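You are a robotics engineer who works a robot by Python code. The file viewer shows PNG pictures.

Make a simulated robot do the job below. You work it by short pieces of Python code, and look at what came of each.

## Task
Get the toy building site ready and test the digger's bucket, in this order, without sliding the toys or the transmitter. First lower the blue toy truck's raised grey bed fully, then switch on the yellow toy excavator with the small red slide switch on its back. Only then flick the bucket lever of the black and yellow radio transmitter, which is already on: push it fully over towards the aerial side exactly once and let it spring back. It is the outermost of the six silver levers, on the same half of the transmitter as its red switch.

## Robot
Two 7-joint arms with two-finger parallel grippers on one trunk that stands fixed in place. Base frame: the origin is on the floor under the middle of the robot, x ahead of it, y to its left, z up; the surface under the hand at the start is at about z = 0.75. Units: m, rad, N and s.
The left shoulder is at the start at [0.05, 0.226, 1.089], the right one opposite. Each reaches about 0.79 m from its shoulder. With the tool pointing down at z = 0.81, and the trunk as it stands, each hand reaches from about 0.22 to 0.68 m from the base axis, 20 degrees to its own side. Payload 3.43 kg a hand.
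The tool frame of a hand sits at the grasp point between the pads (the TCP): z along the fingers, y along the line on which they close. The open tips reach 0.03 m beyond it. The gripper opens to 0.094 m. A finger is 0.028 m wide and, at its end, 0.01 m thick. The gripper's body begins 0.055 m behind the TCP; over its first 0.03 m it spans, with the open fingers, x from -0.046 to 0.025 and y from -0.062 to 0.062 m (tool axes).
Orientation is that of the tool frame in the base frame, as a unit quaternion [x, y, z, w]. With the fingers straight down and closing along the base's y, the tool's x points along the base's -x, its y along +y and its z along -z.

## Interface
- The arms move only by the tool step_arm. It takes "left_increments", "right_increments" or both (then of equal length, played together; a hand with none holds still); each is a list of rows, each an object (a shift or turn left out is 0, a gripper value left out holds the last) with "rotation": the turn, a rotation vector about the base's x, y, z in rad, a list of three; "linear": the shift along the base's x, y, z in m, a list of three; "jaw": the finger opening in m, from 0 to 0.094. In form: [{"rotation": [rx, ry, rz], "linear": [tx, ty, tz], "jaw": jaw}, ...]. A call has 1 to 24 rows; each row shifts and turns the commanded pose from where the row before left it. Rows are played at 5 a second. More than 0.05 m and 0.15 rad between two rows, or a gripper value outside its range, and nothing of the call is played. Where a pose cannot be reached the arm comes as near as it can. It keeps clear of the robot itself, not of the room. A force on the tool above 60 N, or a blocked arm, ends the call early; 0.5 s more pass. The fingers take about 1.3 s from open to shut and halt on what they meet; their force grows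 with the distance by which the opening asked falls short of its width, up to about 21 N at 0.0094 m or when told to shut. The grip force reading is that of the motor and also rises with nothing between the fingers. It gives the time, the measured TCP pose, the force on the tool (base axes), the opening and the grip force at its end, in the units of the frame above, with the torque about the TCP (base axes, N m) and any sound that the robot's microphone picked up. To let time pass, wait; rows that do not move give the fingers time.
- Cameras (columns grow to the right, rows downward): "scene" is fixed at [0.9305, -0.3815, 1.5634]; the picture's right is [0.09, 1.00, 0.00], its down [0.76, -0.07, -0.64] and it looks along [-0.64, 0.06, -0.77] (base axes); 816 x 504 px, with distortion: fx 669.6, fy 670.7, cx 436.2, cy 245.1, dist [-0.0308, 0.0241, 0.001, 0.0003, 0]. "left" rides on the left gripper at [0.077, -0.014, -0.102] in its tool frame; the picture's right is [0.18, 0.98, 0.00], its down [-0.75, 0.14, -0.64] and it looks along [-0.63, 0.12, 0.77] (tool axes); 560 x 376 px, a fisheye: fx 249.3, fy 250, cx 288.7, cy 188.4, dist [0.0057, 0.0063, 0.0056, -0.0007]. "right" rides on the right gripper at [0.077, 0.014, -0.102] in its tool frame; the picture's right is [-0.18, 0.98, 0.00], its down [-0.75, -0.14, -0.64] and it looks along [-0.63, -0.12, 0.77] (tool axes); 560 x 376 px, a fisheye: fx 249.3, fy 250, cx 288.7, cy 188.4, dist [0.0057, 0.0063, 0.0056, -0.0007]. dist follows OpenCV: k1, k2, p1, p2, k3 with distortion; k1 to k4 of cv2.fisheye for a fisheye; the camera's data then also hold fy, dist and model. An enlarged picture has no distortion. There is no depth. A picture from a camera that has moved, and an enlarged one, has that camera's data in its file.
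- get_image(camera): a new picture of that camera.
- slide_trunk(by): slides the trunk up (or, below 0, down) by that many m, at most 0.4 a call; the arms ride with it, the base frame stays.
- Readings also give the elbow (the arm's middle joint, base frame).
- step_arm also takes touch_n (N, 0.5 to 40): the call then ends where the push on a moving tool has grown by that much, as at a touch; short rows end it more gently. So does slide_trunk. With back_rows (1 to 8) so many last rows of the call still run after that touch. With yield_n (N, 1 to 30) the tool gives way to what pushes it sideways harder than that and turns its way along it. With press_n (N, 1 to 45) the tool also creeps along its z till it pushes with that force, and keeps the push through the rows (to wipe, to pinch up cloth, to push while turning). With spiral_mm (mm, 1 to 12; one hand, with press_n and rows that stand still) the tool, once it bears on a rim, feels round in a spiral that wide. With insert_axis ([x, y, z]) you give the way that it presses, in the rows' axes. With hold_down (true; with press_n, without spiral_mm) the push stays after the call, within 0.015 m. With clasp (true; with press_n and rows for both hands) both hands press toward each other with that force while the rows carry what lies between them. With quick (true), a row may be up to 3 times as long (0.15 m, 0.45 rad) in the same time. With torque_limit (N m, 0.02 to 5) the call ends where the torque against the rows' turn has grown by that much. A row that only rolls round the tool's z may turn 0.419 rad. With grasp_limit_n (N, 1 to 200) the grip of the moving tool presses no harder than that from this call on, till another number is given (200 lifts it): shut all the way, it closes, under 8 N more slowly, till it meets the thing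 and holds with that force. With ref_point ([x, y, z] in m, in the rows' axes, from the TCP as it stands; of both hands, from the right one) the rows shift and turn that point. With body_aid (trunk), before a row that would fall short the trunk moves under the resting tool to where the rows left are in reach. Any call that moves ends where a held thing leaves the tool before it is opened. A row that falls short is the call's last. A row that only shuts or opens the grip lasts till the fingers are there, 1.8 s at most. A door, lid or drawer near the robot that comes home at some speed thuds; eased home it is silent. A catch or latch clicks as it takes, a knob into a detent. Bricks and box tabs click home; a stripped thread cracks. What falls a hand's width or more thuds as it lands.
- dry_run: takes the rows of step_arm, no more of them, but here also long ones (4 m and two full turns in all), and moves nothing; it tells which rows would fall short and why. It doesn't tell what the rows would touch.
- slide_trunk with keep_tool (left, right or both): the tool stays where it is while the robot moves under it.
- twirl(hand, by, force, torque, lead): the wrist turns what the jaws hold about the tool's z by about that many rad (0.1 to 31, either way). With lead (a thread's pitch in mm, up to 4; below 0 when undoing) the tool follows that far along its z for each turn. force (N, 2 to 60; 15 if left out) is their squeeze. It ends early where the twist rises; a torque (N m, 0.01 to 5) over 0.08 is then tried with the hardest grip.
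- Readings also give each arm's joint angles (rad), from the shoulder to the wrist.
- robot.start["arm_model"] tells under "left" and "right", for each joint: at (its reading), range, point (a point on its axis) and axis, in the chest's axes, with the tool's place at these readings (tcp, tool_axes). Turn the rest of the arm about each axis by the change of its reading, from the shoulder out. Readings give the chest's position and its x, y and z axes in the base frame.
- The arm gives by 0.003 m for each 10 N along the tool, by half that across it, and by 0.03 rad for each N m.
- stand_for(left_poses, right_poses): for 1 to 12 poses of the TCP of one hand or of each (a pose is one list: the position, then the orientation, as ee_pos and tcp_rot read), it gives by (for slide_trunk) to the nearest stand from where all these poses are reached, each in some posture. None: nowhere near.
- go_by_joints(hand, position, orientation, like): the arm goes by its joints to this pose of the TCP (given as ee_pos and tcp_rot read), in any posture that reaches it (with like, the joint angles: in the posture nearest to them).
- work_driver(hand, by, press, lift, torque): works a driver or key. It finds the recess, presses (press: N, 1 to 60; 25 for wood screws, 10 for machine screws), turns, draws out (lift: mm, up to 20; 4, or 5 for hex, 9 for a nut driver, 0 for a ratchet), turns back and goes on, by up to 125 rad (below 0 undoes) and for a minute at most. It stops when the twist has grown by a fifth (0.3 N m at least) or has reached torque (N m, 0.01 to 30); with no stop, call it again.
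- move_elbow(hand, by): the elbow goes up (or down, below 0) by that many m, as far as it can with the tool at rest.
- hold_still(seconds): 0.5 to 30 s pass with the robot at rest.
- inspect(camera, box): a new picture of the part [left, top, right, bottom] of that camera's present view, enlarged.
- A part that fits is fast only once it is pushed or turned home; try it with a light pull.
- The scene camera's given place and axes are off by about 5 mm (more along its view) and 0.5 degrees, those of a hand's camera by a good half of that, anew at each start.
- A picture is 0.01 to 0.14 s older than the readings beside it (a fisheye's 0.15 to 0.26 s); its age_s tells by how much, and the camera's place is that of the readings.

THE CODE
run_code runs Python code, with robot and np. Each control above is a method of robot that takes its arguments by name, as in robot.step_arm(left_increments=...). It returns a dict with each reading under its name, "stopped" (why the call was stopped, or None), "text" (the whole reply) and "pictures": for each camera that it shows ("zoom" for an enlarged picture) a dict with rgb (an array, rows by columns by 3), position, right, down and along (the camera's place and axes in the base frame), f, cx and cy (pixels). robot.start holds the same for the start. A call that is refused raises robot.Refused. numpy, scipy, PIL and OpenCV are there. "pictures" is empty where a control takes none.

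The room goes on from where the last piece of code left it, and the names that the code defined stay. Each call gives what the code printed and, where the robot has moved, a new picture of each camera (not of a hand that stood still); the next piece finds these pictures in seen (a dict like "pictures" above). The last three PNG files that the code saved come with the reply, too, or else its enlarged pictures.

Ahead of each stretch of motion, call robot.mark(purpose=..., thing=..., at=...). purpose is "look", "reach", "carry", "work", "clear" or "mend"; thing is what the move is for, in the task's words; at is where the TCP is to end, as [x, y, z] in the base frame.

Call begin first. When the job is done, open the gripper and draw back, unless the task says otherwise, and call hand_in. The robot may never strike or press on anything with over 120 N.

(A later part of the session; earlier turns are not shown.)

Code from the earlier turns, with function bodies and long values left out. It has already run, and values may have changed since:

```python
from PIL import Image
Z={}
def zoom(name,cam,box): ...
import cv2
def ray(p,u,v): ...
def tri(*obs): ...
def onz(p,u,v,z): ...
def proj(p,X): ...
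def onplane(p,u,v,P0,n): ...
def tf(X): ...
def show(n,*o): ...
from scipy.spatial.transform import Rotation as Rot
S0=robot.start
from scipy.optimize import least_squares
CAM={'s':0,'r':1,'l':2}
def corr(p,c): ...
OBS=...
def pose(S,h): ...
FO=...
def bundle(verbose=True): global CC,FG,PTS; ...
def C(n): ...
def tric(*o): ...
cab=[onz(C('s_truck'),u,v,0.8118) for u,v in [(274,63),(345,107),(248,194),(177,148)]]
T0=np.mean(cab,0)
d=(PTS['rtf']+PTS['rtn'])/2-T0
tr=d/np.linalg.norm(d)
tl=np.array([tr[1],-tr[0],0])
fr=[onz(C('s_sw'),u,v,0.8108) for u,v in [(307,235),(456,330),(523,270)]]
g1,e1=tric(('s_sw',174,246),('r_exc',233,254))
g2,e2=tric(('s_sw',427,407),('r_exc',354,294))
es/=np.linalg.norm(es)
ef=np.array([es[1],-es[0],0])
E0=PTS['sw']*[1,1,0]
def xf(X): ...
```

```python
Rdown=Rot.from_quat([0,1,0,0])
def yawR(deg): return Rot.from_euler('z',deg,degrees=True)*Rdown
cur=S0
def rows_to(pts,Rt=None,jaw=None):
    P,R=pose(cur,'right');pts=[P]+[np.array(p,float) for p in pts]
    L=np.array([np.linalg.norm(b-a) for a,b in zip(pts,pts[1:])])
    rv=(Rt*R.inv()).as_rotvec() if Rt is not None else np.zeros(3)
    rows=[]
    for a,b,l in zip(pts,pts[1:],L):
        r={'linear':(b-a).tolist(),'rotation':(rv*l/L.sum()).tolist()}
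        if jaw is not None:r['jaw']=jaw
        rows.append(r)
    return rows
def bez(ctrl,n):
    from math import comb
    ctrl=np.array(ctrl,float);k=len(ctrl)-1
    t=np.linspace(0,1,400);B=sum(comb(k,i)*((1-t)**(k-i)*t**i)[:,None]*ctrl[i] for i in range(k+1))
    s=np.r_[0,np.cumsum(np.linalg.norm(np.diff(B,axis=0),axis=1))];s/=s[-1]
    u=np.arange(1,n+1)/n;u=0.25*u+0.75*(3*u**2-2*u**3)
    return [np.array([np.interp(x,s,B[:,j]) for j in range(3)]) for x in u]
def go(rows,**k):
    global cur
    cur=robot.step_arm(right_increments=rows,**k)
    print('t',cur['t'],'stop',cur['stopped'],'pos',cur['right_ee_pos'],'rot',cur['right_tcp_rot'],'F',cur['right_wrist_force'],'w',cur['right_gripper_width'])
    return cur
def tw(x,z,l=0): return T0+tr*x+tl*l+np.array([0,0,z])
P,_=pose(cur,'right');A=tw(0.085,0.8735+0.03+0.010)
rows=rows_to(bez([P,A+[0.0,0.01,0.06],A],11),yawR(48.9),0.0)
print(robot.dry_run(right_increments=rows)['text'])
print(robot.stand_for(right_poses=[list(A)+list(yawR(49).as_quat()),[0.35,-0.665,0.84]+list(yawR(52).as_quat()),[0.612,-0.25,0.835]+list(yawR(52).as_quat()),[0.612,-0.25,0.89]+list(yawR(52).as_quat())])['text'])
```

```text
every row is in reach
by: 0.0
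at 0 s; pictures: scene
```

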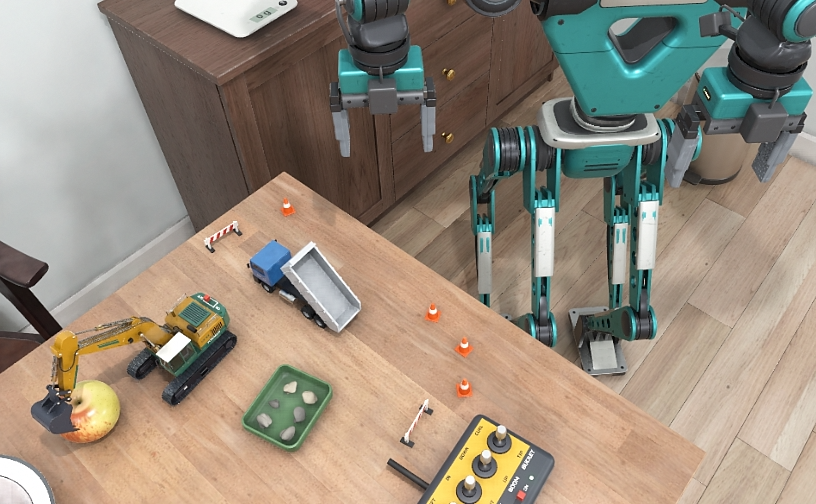

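```python
robot.mark(purpose='reach',thing="blue toy truck's raised grey bed",at=A.tolist())
go(rows)
S1=cur
zoom('s_1','scene',[255,195,375,300])
zoom('r_1','right',[180,60,380,260])
```

```text
t 2.7 stop None pos [0.3498, -0.5036, 0.9145] rot [-0.415, 0.91, 0.0, -0.002] F [-0.2, 0.5, 0.6] w 0.0
s_1 (504, 816, 3) {'position': array([ 0.9305, -0.3815,  1.5634]), 'right': array([0.0889, 0.996 , 0.    ]), 'down': array([ 0.7624, -0.0681, -0.6436]), 'along': array([-0.641 ,  0.0572, -0.7654]), 'f': 3209.1, 'cx': 989.8, 'cy': 240.6, 'age_s': 0.03}
r_1 (560, 560, 3) {'position': array([ 0.2902, -0.5517,  1.0173]), 'right': array([-0.6229,  0.7823,  0.0018]), 'down': array([0.6026, 0.4783, 0.6388]), 'along': array([ 0.4989,  0.3991, -0.7694]), 'f': 598.7, 'cx': 307.4, 'cy': 366.8, 'age_s': 0.253}
at 3 s; pictures: scene, right, 024_zoom.png, 025_zoom.png
```

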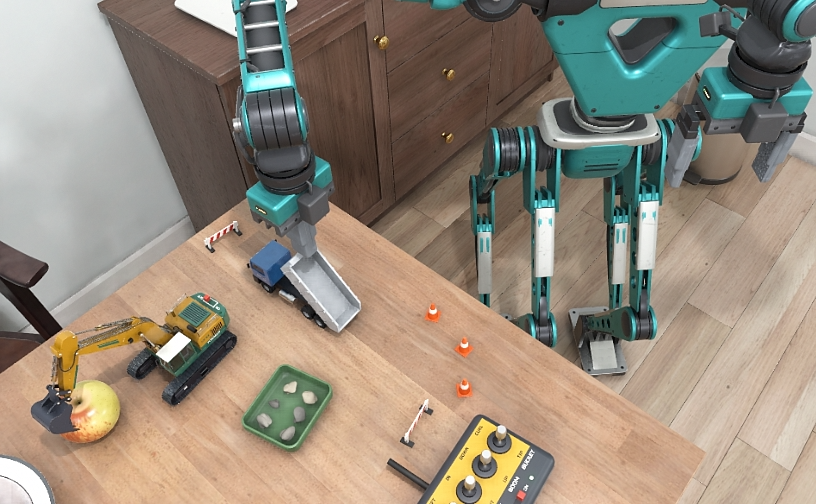

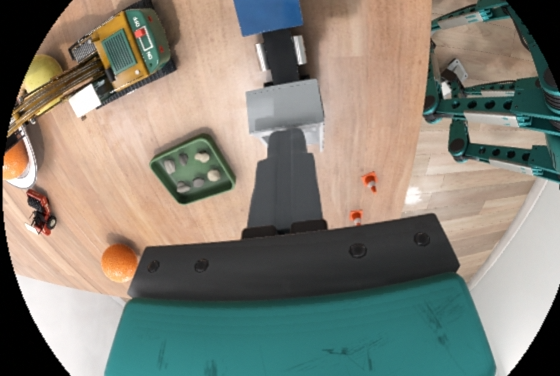

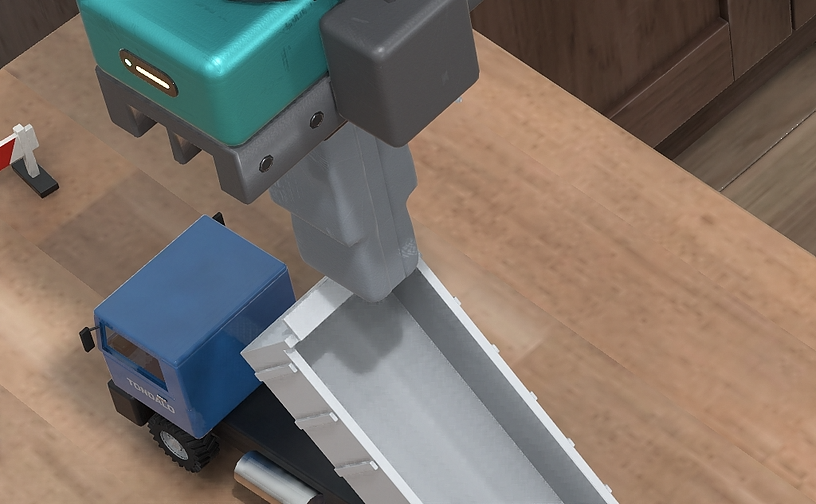

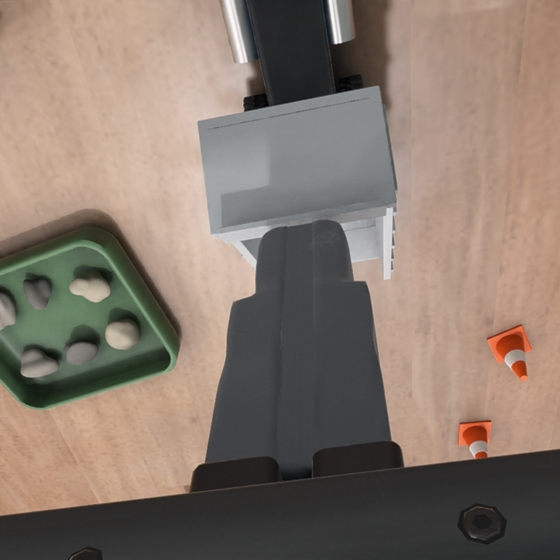

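```python
for nm,a,b in [('lip near',('s_bed',315,224),('r_1',210,231)),('lip far',('s_bed',505,51),('r_1',395,195)),('bottom near',('s_bed',241,281),('r_1',198,121)),('bottom far',('r_bed',123,213),('r_1',378,86))]:
    x,e=tric(a,b);print(nm,tf(x),e)
P,R=pose(cur,'right');print(tf(P),[proj(C('r_1'),P+R.apply([.014,y,.03])).round(0) for y in (-.01,0,.01)],[proj(C('s_1'),P+R.apply([-.014,y,.03])).round(0) for y in (-.01,0,.01)])
zoom('r_1sw','right',[105,5,175,75])
zoom('r_1ch','right',[230,0,330,100])
```

```text
lip near [0.0739 0.0237 0.8741] [0.0015, 0.0015]
lip far [ 0.0729 -0.0226  0.8721] [0.0001, 0.0001]
bottom near [0.0541 0.0256 0.8473] [0.0006, 0.0006]
bottom far [ 0.0541 -0.0228  0.8444] [0.0003, 0.0003]
[8.550e-02 6.000e-04 9.145e-01] [array([261., 235.]), array([302., 228.]), array([344., 221.])] [array([373., 310.]), array([398., 287.]), array([423., 264.])]
r_1sw (560, 560, 3) {'position': array([ 0.2902, -0.5517,  1.0173]), 'right': array([-0.6229,  0.7823,  0.0018]), 'down': array([0.6026, 0.4783, 0.6388]), 'along': array([ 0.4989,  0.3991, -0.7694]), 'f': 891.7, 'cx': 1031.0, 'cy': 1027.6, 'age_s': 0.253}
r_1ch (560, 560, 3) {'position': array([ 0.2902, -0.5517,  1.0173]), 'right': array([-0.6229,  0.7823,  0.0018]), 'down': array([0.6026, 0.4783, 0.6388]), 'along': array([ 0.4989,  0.3991, -0.7694]), 'f': 960.4, 'cx': 323.2, 'cy': 913.9, 'age_s': 0.253}
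at 3 s; pictures: 027_zoom.png, 028_zoom.png
```

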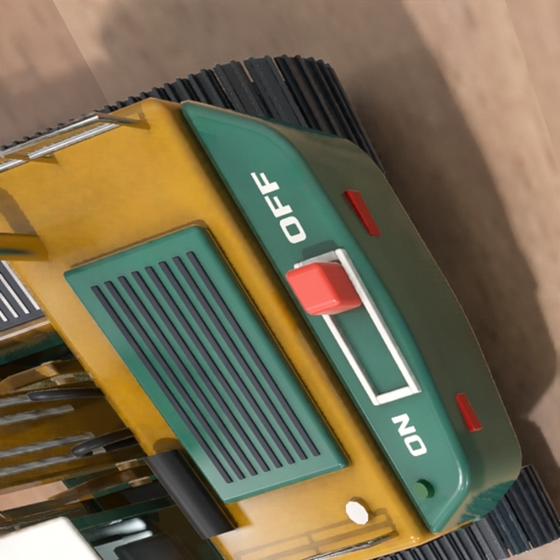

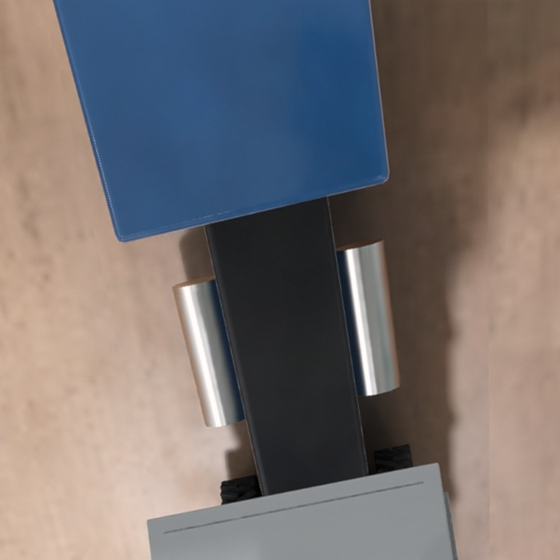

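```python
H=np.array([0.124,0.777]);e0=np.array([0.0735,0.873])-H
def edge(deg):
    a=np.radians(deg);return H+np.array([e0[0]*np.cos(a)-e0[1]*np.sin(a),e0[0]*np.sin(a)+e0[1]*np.cos(a)])
def tcp_bed(deg,off):
    e=edge(deg);return tw(e[0]+0.014+off,e[1]+0.03)
pts=[tw(0.086,0.9095),tw(0.0865,0.905),tcp_bed(0,-0.001)]+[tcp_bed(a,-0.001+0.002*max(0,(a-21)/15)) for a in np.arange(3,36.1,3)]
robot.mark(purpose='work',thing="blue toy truck's raised grey bed",at=tcp_bed(45,0.002).tolist())
go(rows_to(pts),touch_n=4)
print(cur['text'])
zoom('s_2','scene',[235,225,375,345])
zoom('r_2','right',[220,40,360,180])
```

```text
t 6.5 stop None pos [0.3203, -0.5369, 0.8551] rot [-0.415, 0.91, 0.0, -0.002] F [0.1, 0.1, 0.6] w 0.0
t: 6.5
left_ee_pos: [0.41, -0.0143, 1.0646]
left_tcp_rot: [0.0, 1.0, -0.001, 0.0]
left_wrist_force: [-0.3, 1.2, 0.2]
left_moment: [0.02, 0.01, -0.02]
left_gripper_width: 0.0941
left_finger_force: 0.0
left_joint angles: [1.819, 0.173, -1.33, 1.506, -1.335, 1.862, -1.744]
left_elbow: [0.3404, 0.2606, 1.1661]
right_ee_pos: [0.3203, -0.5369, 0.8551]
right_tcp_rot: [-0.415, 0.91, 0.0, -0.002]
right_wrist_force: [0.1, 0.1, 0.6]
right_moment: [0.01, -0.02, 0.0]
right_gripper_width: 0.0
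right_finger_force: 16.6
right_joint angles: [0.227, 1.838, -0.62, 1.745, 1.778, -1.161, -0.836]
right_elbow: [0.0514, -0.5216, 1.158]
right joints allow a turn about the tool's z of: [4.363, -2.094]
trunk travel left (down, up): [-0.116, 0.15]
chest position: [0.0, 0.0002, 1.0872]
chest axes: [[1.0, 0.0, 0.0], [0.0, 1.0, 0.0], [0.0, 0.0, 1.0]]
s_2 (504, 816, 3) {'position': array([ 0.9305, -0.3815,  1.5634]), 'right': array([0.0889, 0.996 , 0.    ]), 'down': array([ 0.7624, -0.0681, -0.6436]), 'along': array([-0.641 ,  0.0572, -0.7654]), 'f': 2805.4, 'cx': 958.9, 'cy': 84.6, 'age_s': 0.037}
r_2 (560, 560, 3) {'position': array([ 0.2602, -0.5853,  0.9572]), 'right': array([-0.6218,  0.7832,  0.0011]), 'down': array([0.6029, 0.4778, 0.6389]), 'along': array([ 0.4999,  0.3979, -0.7693]), 'f': 848.9, 'cx': 274.2, 'cy': 588.4, 'age_s': 0.227}
at 7 s; pictures: scene, right, 030_zoom.png, 031_zoom.png
```

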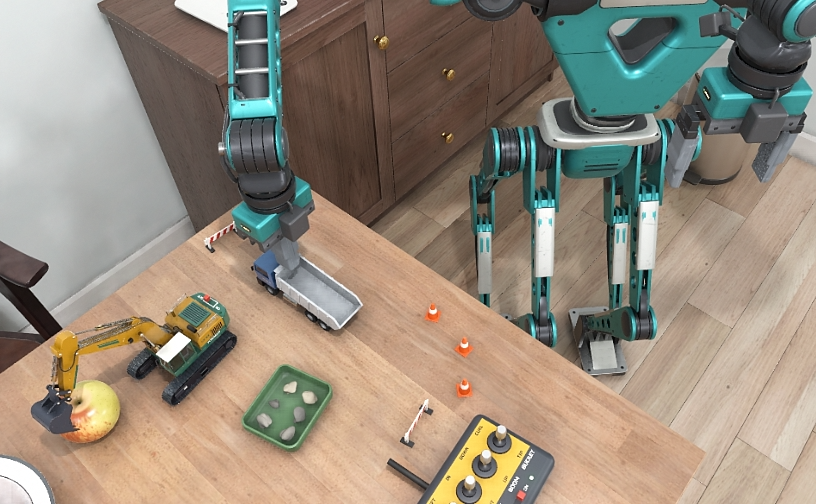

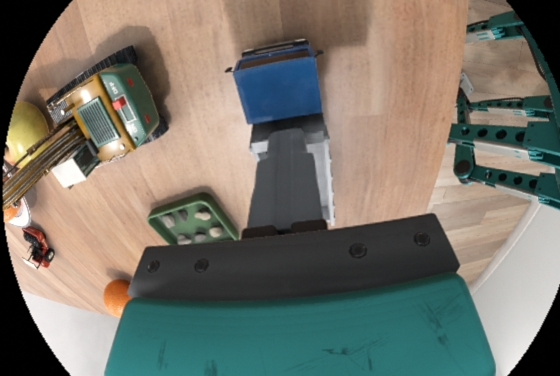

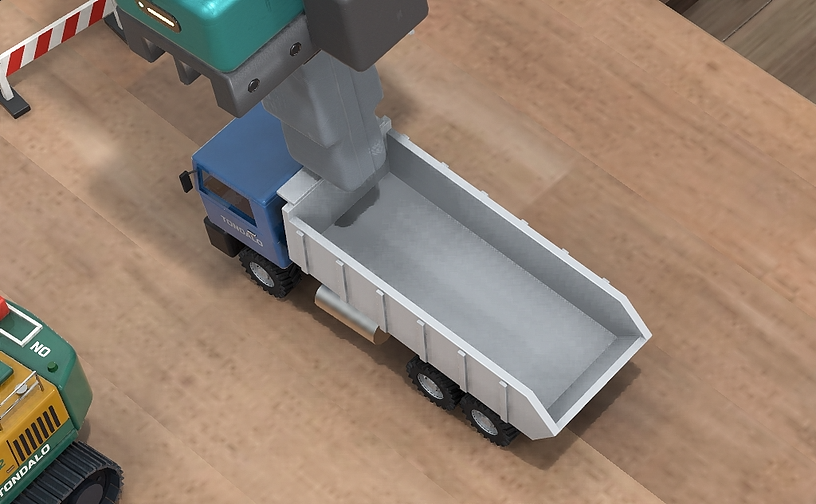

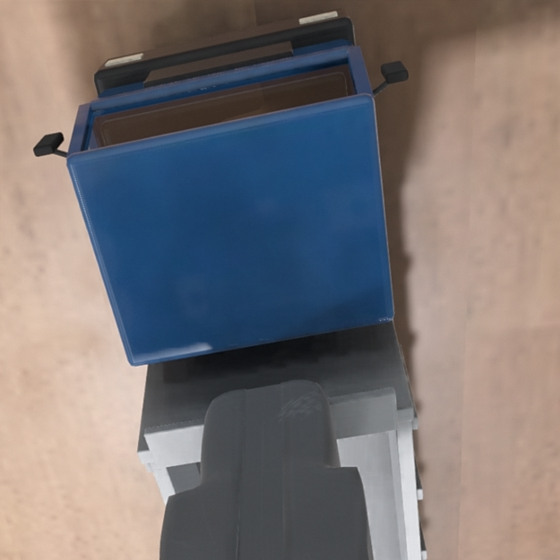

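```python
P,R=pose(cur,'right');print('tcp',tf(P))
for nm,a,b in [('cab front near',('s_2',192,157),('r_2',67,155)),('lip near',('s_2',278,191),('r_2',145,433))]:
    x,e=tric(a,b);print(nm,tf(x),e)
print('cab',[tf(onz(C('r_2'),u,v,0.8118)) for u,v in [(67,155),(373,94),(393,320),(131,366)]])
print('cab before',[tf(onz(C('r_1ch'),u,v,0.8118)) for u,v in [(119,242),(389,181)]])
print('lip',[tf(onz(C('r_2'),u,v,0.825)) for u,v in [(145,433),(395,393),(398,430),(156,468)]])
for u,v in [(431,385),(486,423),(261,274)]:print(tf(onplane(C('s_2'),u,v,T0+.025*tl,tl)))
for u,v in [(413,374),(468,412),(246,263)]:print(tf(onplane(C('s_truck'),u,v,T0+.025*tl,tl)))
zoom('s_2b','scene',[295,275,370,340])
zoom('s_2c','scene',[245,240,315,300])
zoom('r_2sw','right',[85,60,165,145])
```

```text
tcp [4.100e-02 3.000e-04 8.551e-01]
cab front near [-0.0111  0.0239  0.811 ] [0.0009, 0.0009]
lip near [0.0317 0.0222 0.8222] [0.0009, 0.0009]
cab [array([-0.0117,  0.0243,  0.8118]), array([-0.0115, -0.0225,  0.8118]), array([ 0.0232, -0.0223,  0.8118]), array([0.0233, 0.0246, 0.8118])]
cab before [array([0.0179, 0.0255, 0.8118]), array([ 0.0179, -0.0216,  0.8118])]
lip [array([0.0299, 0.0222, 0.825 ]), array([ 0.03  , -0.0206,  0.825 ]), array([ 0.0371, -0.0204,  0.825 ]), array([0.037 , 0.0223, 0.825 ])]
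[0.094  0.0251 0.7644]
[0.1191 0.025  0.7634]
[0.0118 0.025  0.763 ]
[0.0854 0.025  0.7637]
[0.1108 0.025  0.7627]
[0.0045 0.025  0.7637]
s_2b (504, 816, 3) {'position': array([ 0.9305, -0.3815,  1.5634]), 'right': array([0.0889, 0.996 , 0.    ]), 'down': array([ 0.7624, -0.0681, -0.6436]), 'along': array([-0.641 ,  0.0572, -0.7654]), 'f': 5182.3, 'cx': 1211.5, 'cy': -230.9, 'age_s': 0.037}
s_2c (504, 816, 3) {'position': array([ 0.9305, -0.3815,  1.5634]), 'right': array([0.0889, 0.996 , 0.    ]), 'down': array([ 0.7624, -0.0681, -0.6436]), 'along': array([-0.641 ,  0.0572, -0.7654]), 'f': 5614.8, 'cx': 1720.2, 'cy': 43.4, 'age_s': 0.037}
r_2sw (560, 560, 3) {'position': array([ 0.2602, -0.5853,  0.9572]), 'right': array([-0.6218,  0.7832,  0.0011]), 'down': array([0.6029, 0.4778, 0.6389]), 'along': array([ 0.4999,  0.3979, -0.7693]), 'f': 871.8, 'cx': 1035.7, 'cy': 688.7, 'age_s': 0.227}
at 7 s; pictures: 033_zoom.png, 034_zoom.png, 035_zoom.png
```

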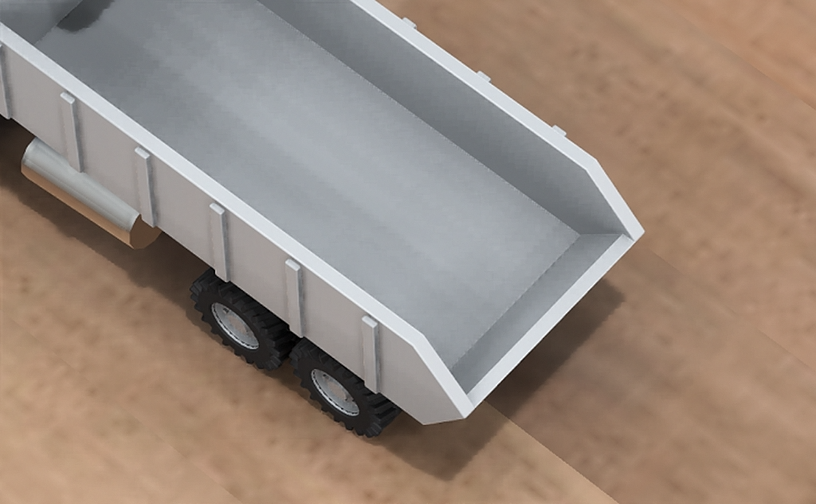

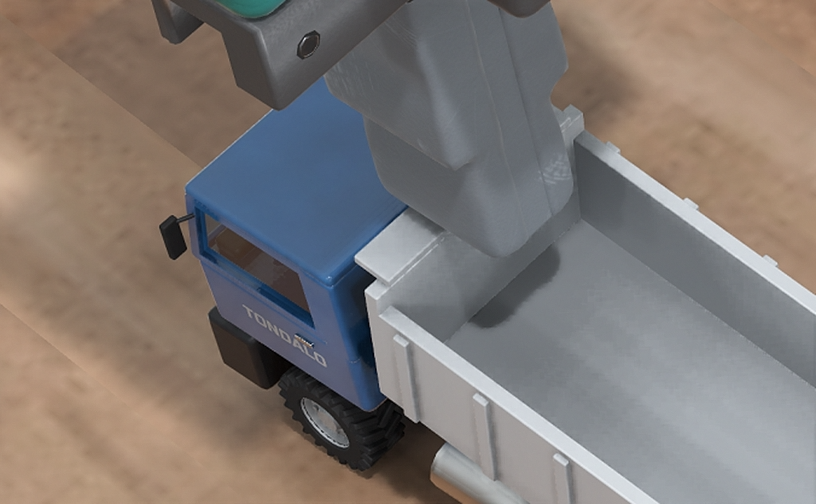

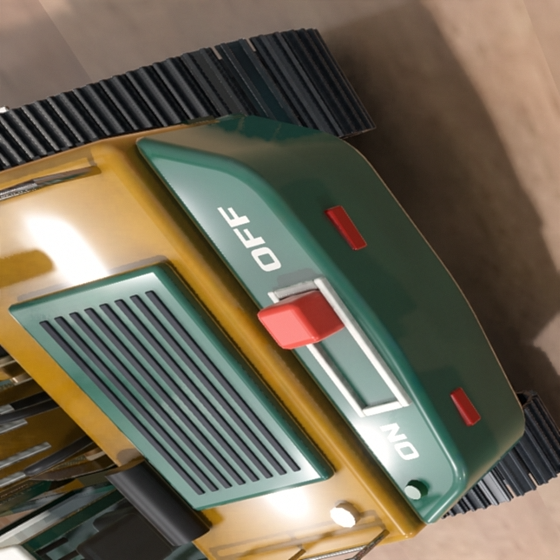

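```python
def crop(n,cx,cy,r,s,marks=()):
    im=Z[n]['rgb'];M=np.array([[s,0,(r-cx)*s],[0,s,(r-cy)*s]],float)
    o=cv2.warpAffine(np.ascontiguousarray(im),M,(int(2*r*s),int(2*r*s)),flags=cv2.INTER_CUBIC)
    for u,v in marks: cv2.circle(o,(int((u-cx+r)*s),int((v-cy+r)*s)),3,(255,0,255),-1)
    return o
def gam(a,g=0.6): return (255*(a/255.)**g).astype(np.uint8)
Image.fromarray(gam(np.hstack([crop('s_bed2',253,330,110,3),crop('s_2b',285,351,110,3)]))).save('w.png')
P,R=pose(cur,'right');S2=cur
mk=[proj(C('s_2c'),P+R.apply([x,y,.03])) for x,y in ((-.014,-.01),(-.014,0),(-.014,.01),(.014,-.01))]
mk2=[proj(C('r_2'),P+R.apply([.014,y,.03])) for y in (-.01,0,.01)]
print(mk,mk2)
Image.fromarray(np.hstack([crop('s_2c',470,180,130,2.5,mk),gam(crop('r_2',270,400,130,2.5,mk2))])).save('f.png')
for k,u,v,u2,v2 in (('sw',307,289,283,325),('led',423,489,413,491)):
    print(k,proj(C('r_1sw'),PTS[k]),(u,v),proj(C('r_2sw'),PTS[k]),(u2,v2))
```

```text
[array([499.52762325, 266.05878942]), array([541.15338573, 227.91400252]), array([582.32176638, 190.18834866]), array([378.86355326, 189.21843021])] [array([209.07135277, 406.78609677]), array([267.73893998, 396.86324993]), array([327.3986952 , 386.77259099])]
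sw [316.30544582 278.4073607 ] (307, 289) [295.81826235 332.84219432] (283, 325)
led [425.57141621 481.21402033] (423, 489) [421.10634615 495.2651746 ] (413, 491)
at 7 s; pictures: w.png, f.png
```

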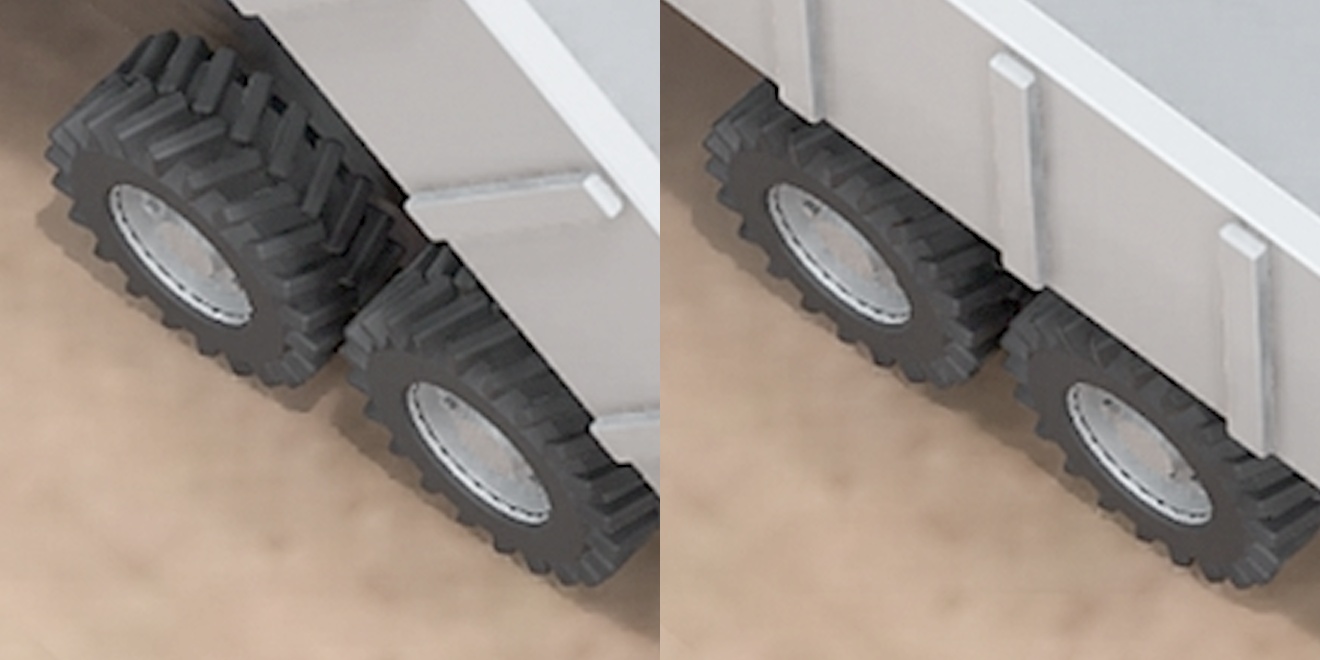

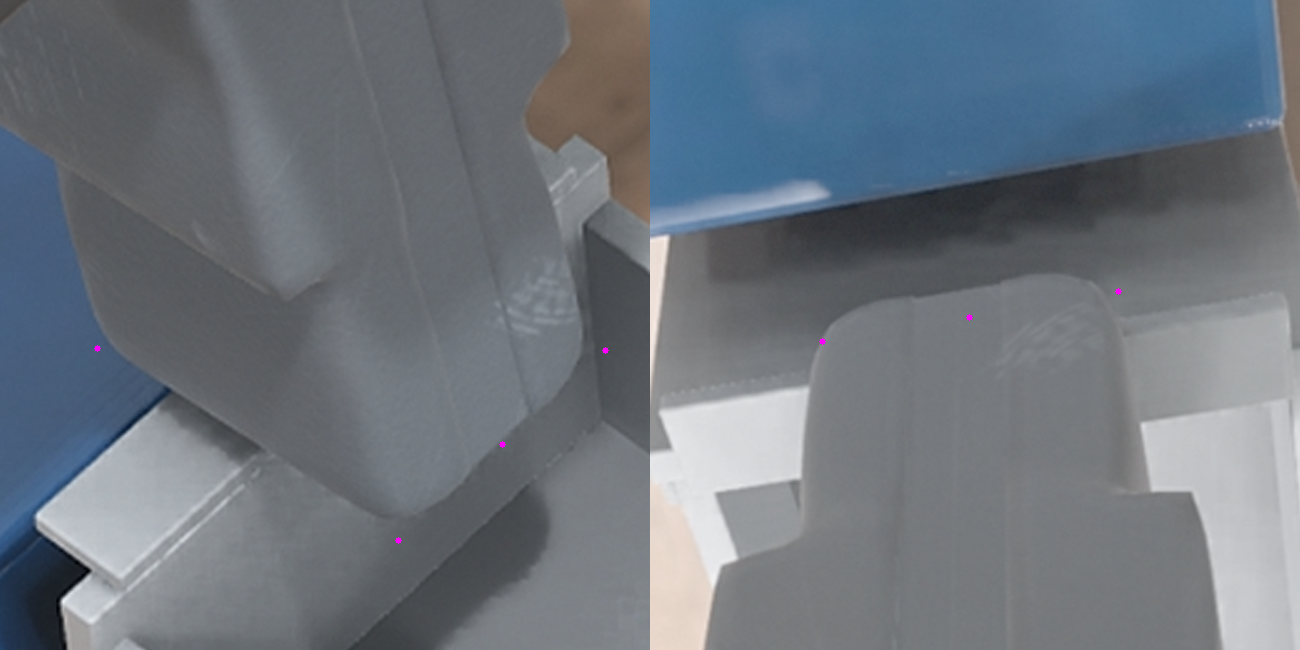

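```python
OBS['sw']+= [('r_1sw',307,289),('r_2sw',283,325)]
OBS['led']+=[('r_1sw',421,490),('r_2sw',413,491)]
OBS['g1']=[('s_sw',174,246),('r_exc',233,254),('r_1sw',201,225),('r_2sw',158,264)]
OBS['g2']=[('s_sw',427,407),('r_exc',354,294),('r_1sw',347,466),('r_2sw',329,478)]
OBS['fr1']=[('s_sw',456,330),('r_exc',339,259),('r_1sw',376,405),('r_2sw',364,417)]
OBS['fr2']=[('s_sw',523,270),('r_exc',345,235),('r_1sw',419,393),('r_2sw',408,405)]
OBS['cap']=[('s_sw',450,468),('r_exc',377,312),('r_1sw',357,512),('r_2sw',343,517)]
OBS['lipn']=[('s_bed',315,224),('r_1',210,233)]
OBS['lipf']=[('s_bed',505,51),('r_1',395,195)]
OBS['bn']=[('s_bed',241,281),('r_1',198,121)]
OBS['lipn2']=[('s_2c',355,257),('r_2',145,433)]
OBS['lipn2r']=[('s_2c',388,283),('r_2',156,468)]
OBS['cabn2']=[('s_2c',186,187),('r_2',68,155)]
OBS['cabr2']=[('s_2c',328,282),('r_2',132,364)]
FO+=[('r_2',263,386,pose(S2,'right'),1,0,0),('s_2c',540,224,pose(S2,'right'),-1,0,0)]
bundle(False)
for k in ('lipn','lipf','bn','lipn2','lipn2r','cab1','cab3','cabn2','cabr2','rtf','rtn'):print(k,tf(PTS[k]))
for k in ('sw','led','g1','g2','fr1','fr2','cap'):print(k,PTS[k].round(4),xf(PTS[k]))
l=0.025
a=[tf(onplane(C(p),u,v,T0+ll*tl,tl))[[0,2]] for p,u,v,ll in (('s_bed2',384,410,l),('s_bed2',453,447,l),('s_bed',315,224,.0225),('s_bed2',203,305,l))]
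b=[tf(onplane(C(p),u,v,T0+ll*tl,tl))[[0,2]] for p,u,v,ll in (('s_2b',422,425,l),('s_2b',467,418,l),('s_2c',355,257,.0225),('s_2b',235,326,l))]
print(a,b);sh=b[3]-a[3];print('shift',sh)
va=a[2]-a[1];vb=b[2]-b[1];ang=np.arctan2(vb[1],vb[0])-np.arctan2(va[1],va[0]);print(np.degrees(ang),np.linalg.norm(va),np.linalg.norm(vb))
R2=np.array([[np.cos(ang),-np.sin(ang)],[np.sin(ang),np.cos(ang)]])
for i in range(3):print('hinge',np.linalg.solve(np.eye(2)-R2,b[i]-sh-R2@a[i]))
```

```text
cost 53.043704000869056 max 4.730129890989227 175 199
[[ 0.0017 -0.0064 -0.0009  0.0062 -0.0017 -0.0023]
 [ 0.0018 -0.0002 -0.0053 -0.0005 -0.0035  0.0007]
 [ 0.0044  0.0021  0.0038 -0.0018  0.0016  0.0013]] [-0.0001  0.001  -0.    ]
lipn [0.0744 0.0242 0.8736]
lipf [ 0.0729 -0.0225  0.8713]
bn [0.0541 0.0262 0.8461]
lipn2 [0.032  0.023  0.8214]
lipn2r [0.0398 0.0232 0.8205]
cab1 [-0.0178 -0.0223  0.8108]
cab3 [0.0168 0.0247 0.8102]
cabn2 [-0.0112  0.0244  0.8098]
cabr2 [0.0239 0.0245 0.8099]
rtf [ 0.1495 -0.0235  0.789 ]
rtn [0.1496 0.0243 0.7886]
sw [ 0.3655 -0.651   0.8152] [-3.000e-04  2.300e-03  8.152e-01]
led [ 0.3879 -0.6297  0.8089] [0.0303 0.0069 0.8089]
g1 [ 0.3689 -0.6686  0.813 ] [-0.012   0.0158  0.813 ]
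g2 [ 0.3908 -0.6408  0.8128] [0.0234 0.0159 0.8128]
fr1 [ 0.3789 -0.6403  0.8091] [0.0164 0.0062 0.8091]
fr2 [ 0.3716 -0.6348  0.8085] [ 0.0162 -0.0028  0.8085]
cap [ 0.3985 -0.6373  0.8127] [0.0309 0.0198 0.8127]
[array([0.1303, 0.7658]), array([0.1478, 0.7694]), array([0.0735, 0.8715]), array([0.0837, 0.7593])] [array([0.1403, 0.7699]), array([0.1534, 0.7841]), array([0.0311, 0.8203]), array([0.0919, 0.7595])]
shift [0.0082 0.0002]
37.46753751232578 0.12627311669551844 0.12754501166254995
hinge [0.12545013 0.77040378]
hinge [0.12512229 0.77281676]
hinge [0.12398028 0.77119918]
at 7 s; pictures: none, as the robot has not moved
```

```python
robot.mark(purpose='mend',thing="blue toy truck's raised grey bed",at=tw(0.0495,0.8565).tolist())
go(rows_to([tw(0.042,0.8585),tw(0.047,0.8590),tw(0.0495,0.8570)]))
zoom('r_3','right',[220,40,360,180])
zoom('s_3c','scene',[245,240,315,300])
print(tf(cur['right_ee_pos']))
```

```text
t 7.5 stop None pos [0.326, -0.528, 0.8558] rot [-0.415, 0.91, 0.0, -0.002] F [-0.4, -0.3, 0.3] w 0.0
r_3 (560, 560, 3) {'position': array([ 0.2656, -0.5769,  0.9574]), 'right': array([-0.6227,  0.7824,  0.0009]), 'down': array([0.6021, 0.4785, 0.6393]), 'along': array([ 0.4998,  0.3986, -0.769 ]), 'f': 848.9, 'cx': 274.2, 'cy': 588.4, 'age_s': 0.226}
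s_3c (504, 816, 3) {'position': array([ 0.9305, -0.3815,  1.5634]), 'right': array([0.0889, 0.996 , 0.    ]), 'down': array([ 0.7624, -0.0681, -0.6436]), 'along': array([-0.641 ,  0.0572, -0.7654]), 'f': 5614.8, 'cx': 1720.2, 'cy': 43.4, 'age_s': 0.036}
[ 0.0514 -0.0013  0.8558]
at 8 s; pictures: scene, right, 037_zoom.png, 038_zoom.png
```

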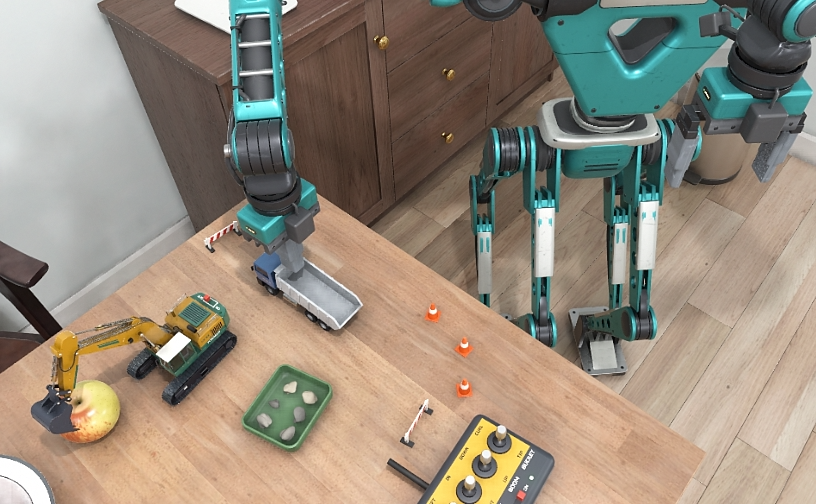

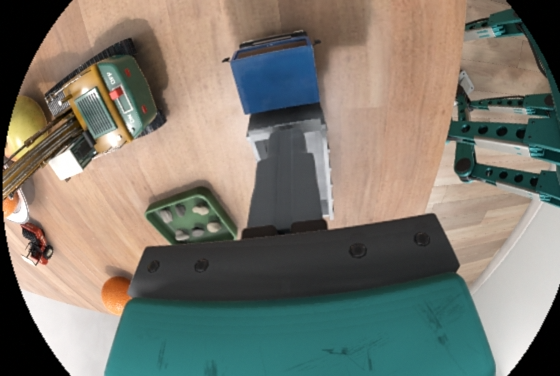

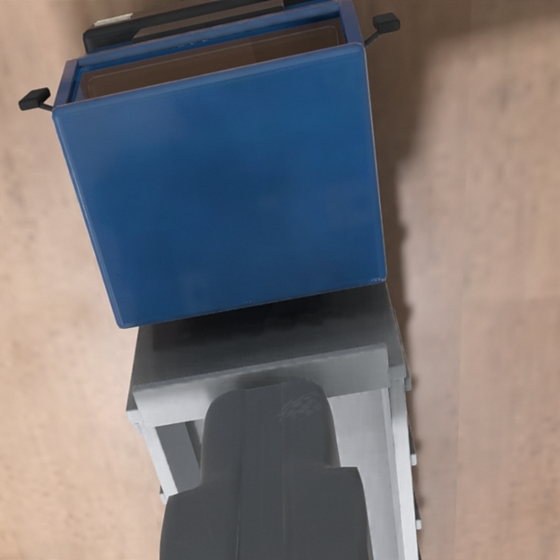

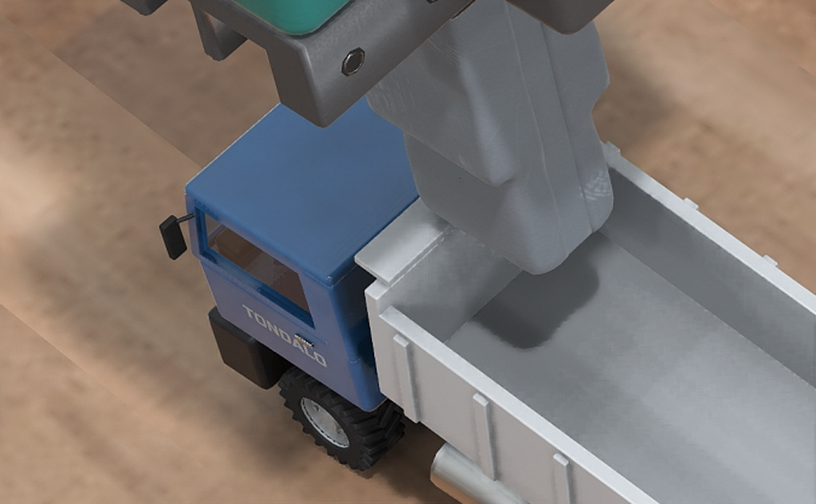

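```python
robot.mark(purpose='work',thing="blue toy truck's raised grey bed",at=tw(0.0415,0.839).tolist())
l=-0.0013
pts=[tw(0.0492,0.8545,l)]+[tw(0.0492-0.0068*i/6,0.8545-0.012*i/6,l) for i in range(1,7)]+[tw(0.0424-0.0003*min(i,4),0.8425-0.0008*i,l) for i in range(1,11)]
go(rows_to(pts),touch_n=2.5)
print(tf(cur['right_ee_pos']),[x for x in cur['text'].split('\n') if 'sound' in x or 'stop' in x or 'touch' in x])
zoom('r_4','right',[220,40,360,180])
zoom('s_4','scene',[235,225,375,345])
zoom('s_4c','scene',[245,240,315,300])
```

```text
t 10.8 stop stopped in row 14 (right hand): the force on the tool changed by as much as was asked; the commanded pose now lies on the row's line, as far along as the tool got pos [0.3188, -0.5359, 0.8403] rot [-0.415, 0.91, 0.0, -0.002] F [-0.5, 0.2, 0.4] w 0.0
[ 0.0407 -0.0015  0.8403] ["stopped in row 14 (right hand): the force on the tool changed by as much as was asked; the commanded pose now lies on the row's line, as far along as the tool got"]
r_4 (560, 560, 3) {'position': array([ 0.259 , -0.5845,  0.9417]), 'right': array([-0.6223,  0.7828,  0.0014]), 'down': array([0.603 , 0.4782, 0.6385]), 'along': array([ 0.4993,  0.3982, -0.7696]), 'f': 848.9, 'cx': 274.2, 'cy': 588.4, 'age_s': 0.244}
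s_4 (504, 816, 3) {'position': array([ 0.9305, -0.3815,  1.5634]), 'right': array([0.0889, 0.996 , 0.    ]), 'down': array([ 0.7624, -0.0681, -0.6436]), 'along': array([-0.641 ,  0.0572, -0.7654]), 'f': 2805.4, 'cx': 958.9, 'cy': 84.6, 'age_s': 0.02}
s_4c (504, 816, 3) {'position': array([ 0.9305, -0.3815,  1.5634]), 'right': array([0.0889, 0.996 , 0.    ]), 'down': array([ 0.7624, -0.0681, -0.6436]), 'along': array([-0.641 ,  0.0572, -0.7654]), 'f': 5614.8, 'cx': 1720.2, 'cy': 43.4, 'age_s': 0.02}
at 11 s; pictures: scene, right, 041_zoom.png, 042_zoom.png, 043_zoom.png
```

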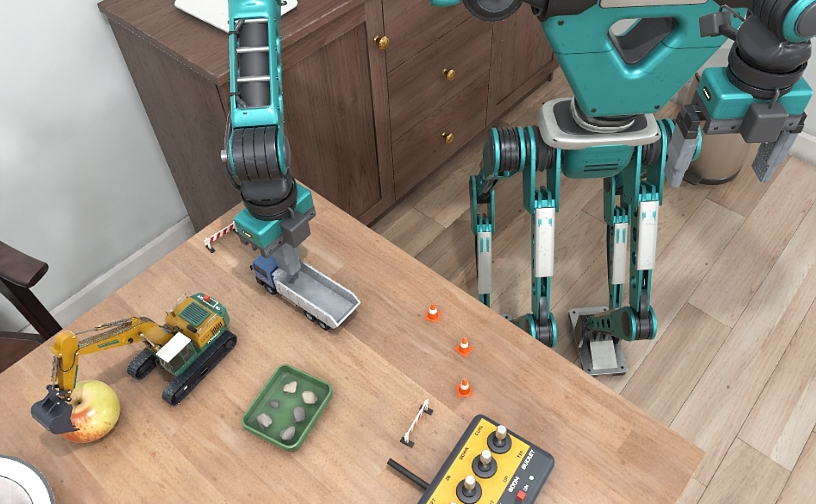

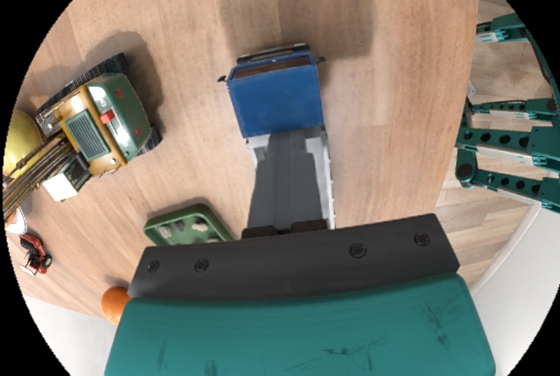

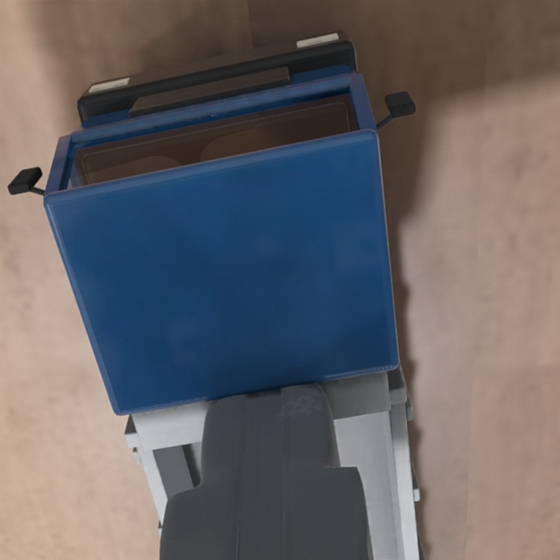

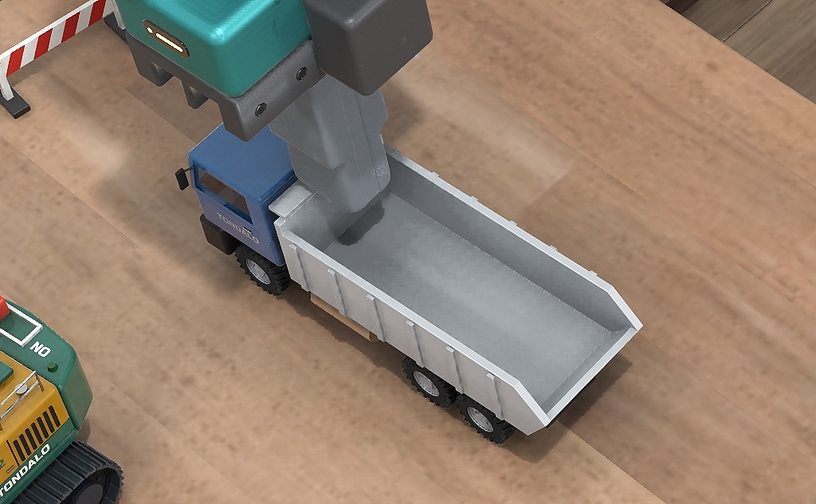

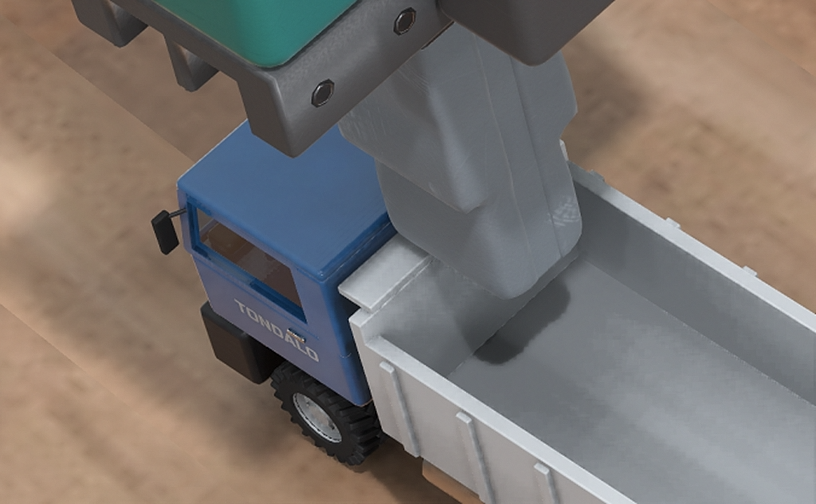

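```python
zoom('s_4b','scene',[295,275,370,340])
zoom('r_4sw','right',[75,70,155,160])
c=[tf(onplane(C(p),u,v,T0+ll*tl,tl))[[0,2]] for p,u,v,ll in (('s_4',546,427,.025),('s_4c',338,289,.0225),('s_4c',177,182,.024),('s_2c',186,187,.024),('s_4c',388,366,.0255),('s_4',491,369,.0255),('s_4',292,245,.0255))]
print(c);vb=c[1]-c[0];print(np.degrees(np.arctan2(vb[1],vb[0])-np.arctan2(va[1],va[0])))
d=c[5]-c[6];print('rib line slope',np.degrees(np.arctan2(d[1],d[0])))
```

```text
s_4b (504, 816, 3) {'position': array([ 0.9305, -0.3815,  1.5634]), 'right': array([0.0889, 0.996 , 0.    ]), 'down': array([ 0.7624, -0.0681, -0.6436]), 'along': array([-0.641 ,  0.0572, -0.7654]), 'f': 5182.3, 'cx': 1211.5, 'cy': -230.9, 'age_s': 0.02}
r_4sw (560, 560, 3) {'position': array([ 0.259 , -0.5845,  0.9417]), 'right': array([-0.6223,  0.7828,  0.0014]), 'down': array([0.603 , 0.4782, 0.6385]), 'along': array([ 0.4993,  0.3982, -0.7696]), 'f': 837.9, 'cx': 1058.6, 'cy': 625.1, 'age_s': 0.244}
[array([0.1493, 0.7857]), array([0.023 , 0.8052]), array([-0.0136,  0.8091]), array([-0.0113,  0.8094]), array([0.0357, 0.7965]), array([0.1281, 0.8018]), array([0.0351, 0.7965])]
45.17910662861171
rib line slope 3.2617152965505625
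at 11 s; pictures: 045_zoom.png, 046_zoom.png
```

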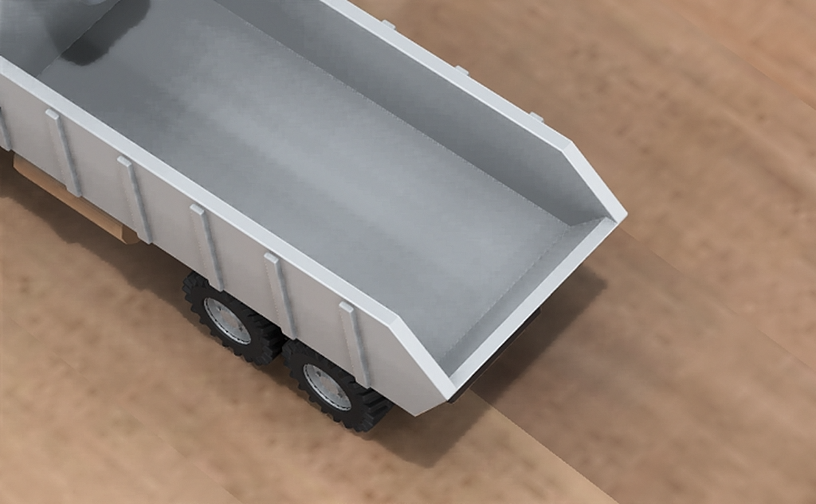

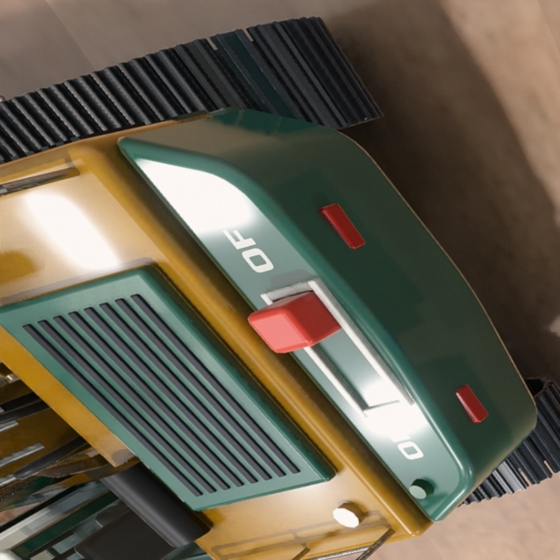

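```python
S4=cur
r1=tf(onplane(C('s_4c'),388,366,T0+.0255*tl,tl));r6=tf(onplane(C('s_4b'),347,307,T0+.0255*tl,tl));print(r1,r6)
for S,n in ((S0,'r_fing'),(S1,'r_1'),(S2,'r_2'),(S4,'r_4')):
    P,R=pose(S,'right');p=Z[n]
    print(n,R.inv().apply(p['position']-P).round(4),R.inv().apply(p['along']).round(4),R.inv().apply(p['right']).round(4))
print(cur['text'])
```

```text
[0.0357 0.0255 0.7965] [0.1272 0.0254 0.7971]
r_fing [ 0.0755  0.0144 -0.1036] [-0.6321 -0.1179  0.7658] [-1.826e-01  9.832e-01  6.000e-04]
r_1 [ 0.0758  0.0136 -0.1025] [-0.6312 -0.1163  0.7669] [-1.823e-01  9.833e-01 -8.000e-04]
r_2 [ 0.0763  0.0138 -0.1018] [-0.631  -0.1178  0.7668] [-1.837e-01  9.830e-01 -1.000e-04]
r_4 [ 0.0763  0.0135 -0.1011] [-0.6308 -0.1172  0.7671] [-1.830e-01  9.831e-01 -4.000e-04]
t: 10.8
left_ee_pos: [0.41, -0.0142, 1.0645]
left_tcp_rot: [0.0, 1.0, -0.001, 0.0]
left_wrist_force: [0.9, 0.1, 0.3]
left_moment: [0.0, -0.04, 0.02]
left_gripper_width: 0.0941
left_finger_force: 0.1
left_joint angles: [1.819, 0.173, -1.33, 1.506, -1.335, 1.862, -1.744]
left_elbow: [0.3404, 0.2606, 1.1661]
right_ee_pos: [0.3188, -0.5359, 0.8403]
right_tcp_rot: [-0.415, 0.91, 0.0, -0.002]
right_wrist_force: [-0.5, 0.2, 0.4]
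right_moment: [0.0, 0.0, -0.01]
right_gripper_width: 0.0
right_finger_force: 15.9
right_joint angles: [0.216, 1.82, -0.644, 1.742, 1.759, -1.127, -0.834]
right_elbow: [0.0494, -0.526, 1.1546]
right joints allow a turn about the tool's z of: [4.363, -2.094]
trunk travel left (down, up): [-0.116, 0.151]
chest position: [0.0, 0.0002, 1.0872]
chest axes: [[1.0, 0.0, 0.0], [0.0, 1.0, 0.0], [0.0, 0.0, 1.0]]
stopped in row 14 (right hand): the force on the tool changed by as much as was asked; the commanded pose now lies on the row's line, as far along as the tool got
at 11 s; pictures: none, as the robot has not moved
```

```python
def camRT(p):
    M=np.array([p['right'],p['down'],p['along']]).T;U,_,Vt=np.linalg.svd(M);return np.array(p['position']),Rot.from_matrix(U@Vt)
c0,Rc0=camRT(Z['r_fing']);P0,R0=pose(S0,'right')
def tpose(n):
    c,Rc=camRT(Z[n]);D=Rc*Rc0.inv();return c+D.apply(P0-c0),D*R0
for S,n in ((S1,'r_1'),(S2,'r_2'),(S4,'r_4')):print(n,(tpose(n)[0]-pose(S,'right')[0]).round(4))
FO=FO[:13]+[('r_2',263,386,tpose('r_2'),1,0,0),('s_2c',540,224,tpose('r_2'),-1,0,0),('s_4c',551,264,tpose('r_4'),-1,0,0)]
OBS['cap']+=[('r_4sw',346,517)];OBS['led']+=[('r_4sw',418,492)];OBS['sw']+=[('r_4sw',272,330)]
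OBS['lipn4r']=[('s_4c',371,311),('r_4',145,451)]
bundle(False)
for k in ('lipn','lipn2','lipn4r','cab3','cabr2'):print(k,tf(PTS[k]))
print('tip z',tpose('r_2')[0][2]-.03,tpose('r_4')[0][2]-.03)
for k in ('sw','led','g1','g2','fr1','fr2','cap','on'):print(k,PTS[k].round(4),xf(PTS[k]))
for k in ('lv1','lv2','lv3','yc'):print(k,PTS[k].round(4))
```

```text
r_1 [ 0.0002 -0.0007 -0.0012]
r_2 [-0.0002 -0.0011 -0.0019]
r_4 [ 0.     -0.0013 -0.0027]
cost 68.27917405073634 max 4.8654989379935625 7 211
[[ 0.0006 -0.0059 -0.0025  0.006  -0.0021 -0.002 ]
 [-0.0009  0.0033 -0.0031 -0.0014 -0.004   0.001 ]
 [ 0.0018  0.0022  0.0026 -0.0018  0.0011  0.0015]] [-0.0002  0.0009 -0.    ]
lipn [0.0748 0.0245 0.8727]
lipn2 [0.0324 0.0233 0.8204]
lipn4r [0.0341 0.0233 0.807 ]
cab3 [0.0175 0.025  0.8094]
cabr2 [0.0243 0.0248 0.8088]
tip z 0.8231834050098987 0.8076480284343479
sw [ 0.3665 -0.6501  0.8148] [0.001  0.0025 0.8148]
led [ 0.3888 -0.629   0.8085] [0.0315 0.0071 0.8085]
g1 [ 0.3696 -0.6684  0.8121] [-0.0114  0.0163  0.8121]
g2 [ 0.3915 -0.6406  0.8118] [0.0239 0.0163 0.8118]
fr1 [ 0.3796 -0.6401  0.8082] [0.0171 0.0067 0.8082]
fr2 [ 0.3723 -0.6346  0.8074] [ 0.0168 -0.0024  0.8074]
cap [ 0.3993 -0.6367  0.8121] [0.0319 0.0201 0.8121]
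on [ 0.3813 -0.6343  0.8077] [0.0226 0.0045 0.8077]
lv1 [ 0.5935 -0.2721  0.8172]
lv2 [ 0.6213 -0.2937  0.8162]
lv3 [ 0.6493 -0.316   0.8158]
yc [ 0.5604 -0.2884  0.7811]
at 11 s; pictures: none, as the robot has not moved
```

```python
def ew(s,f,z): return E0+es*s+ef*f+np.array([0,0,z])
P,_=pose(cur,'right');A=ew(-0.023,-0.001,0.848)
rows=rows_to(bez([P,P+[0.001,0.001,0.055],A+[-0.004,0.003,0.05],A],13),yawR(52))
print(robot.dry_run(right_increments=rows)['text'])
robot.mark(purpose='reach',thing="excavator's small red slide switch",at=A.tolist())
go(rows);S5=cur;print(xf(cur['right_ee_pos']))
zoom('s_5sw','scene',[180,268,240,320])
zoom('r_5','right',[200,70,340,210])
print(xf(tpose('r_5')[0]))
```

```text
every row is in reach
t 13.9 stop None pos [0.3482, -0.6662, 0.8485] rot [-0.439, 0.898, 0.0, 0.004] F [-0.6, 0.1, -0.6] w 0.0
[-0.0229 -0.0019  0.8485]
s_5sw (504, 816, 3) {'position': array([ 0.9305, -0.3815,  1.5634]), 'right': array([0.0889, 0.996 , 0.    ]), 'down': array([ 0.7624, -0.0681, -0.6436]), 'along': array([-0.641 ,  0.0572, -0.7654]), 'f': 6471.4, 'cx': 2601.9, 'cy': -221.4, 'age_s': 0.015}
r_5 (560, 560, 3) {'position': array([ 0.2898, -0.7185,  0.9498]), 'right': array([-0.6652,  0.7467, -0.0013]), 'down': array([0.568 , 0.5071, 0.6482]), 'along': array([ 0.4847,  0.4304, -0.7614]), 'f': 891.7, 'cx': 358.6, 'cy': 478.6, 'age_s': 0.238}
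[-0.0238 -0.0014  0.8467]
at 14 s; pictures: scene, right, 049_zoom.png, 050_zoom.png
```

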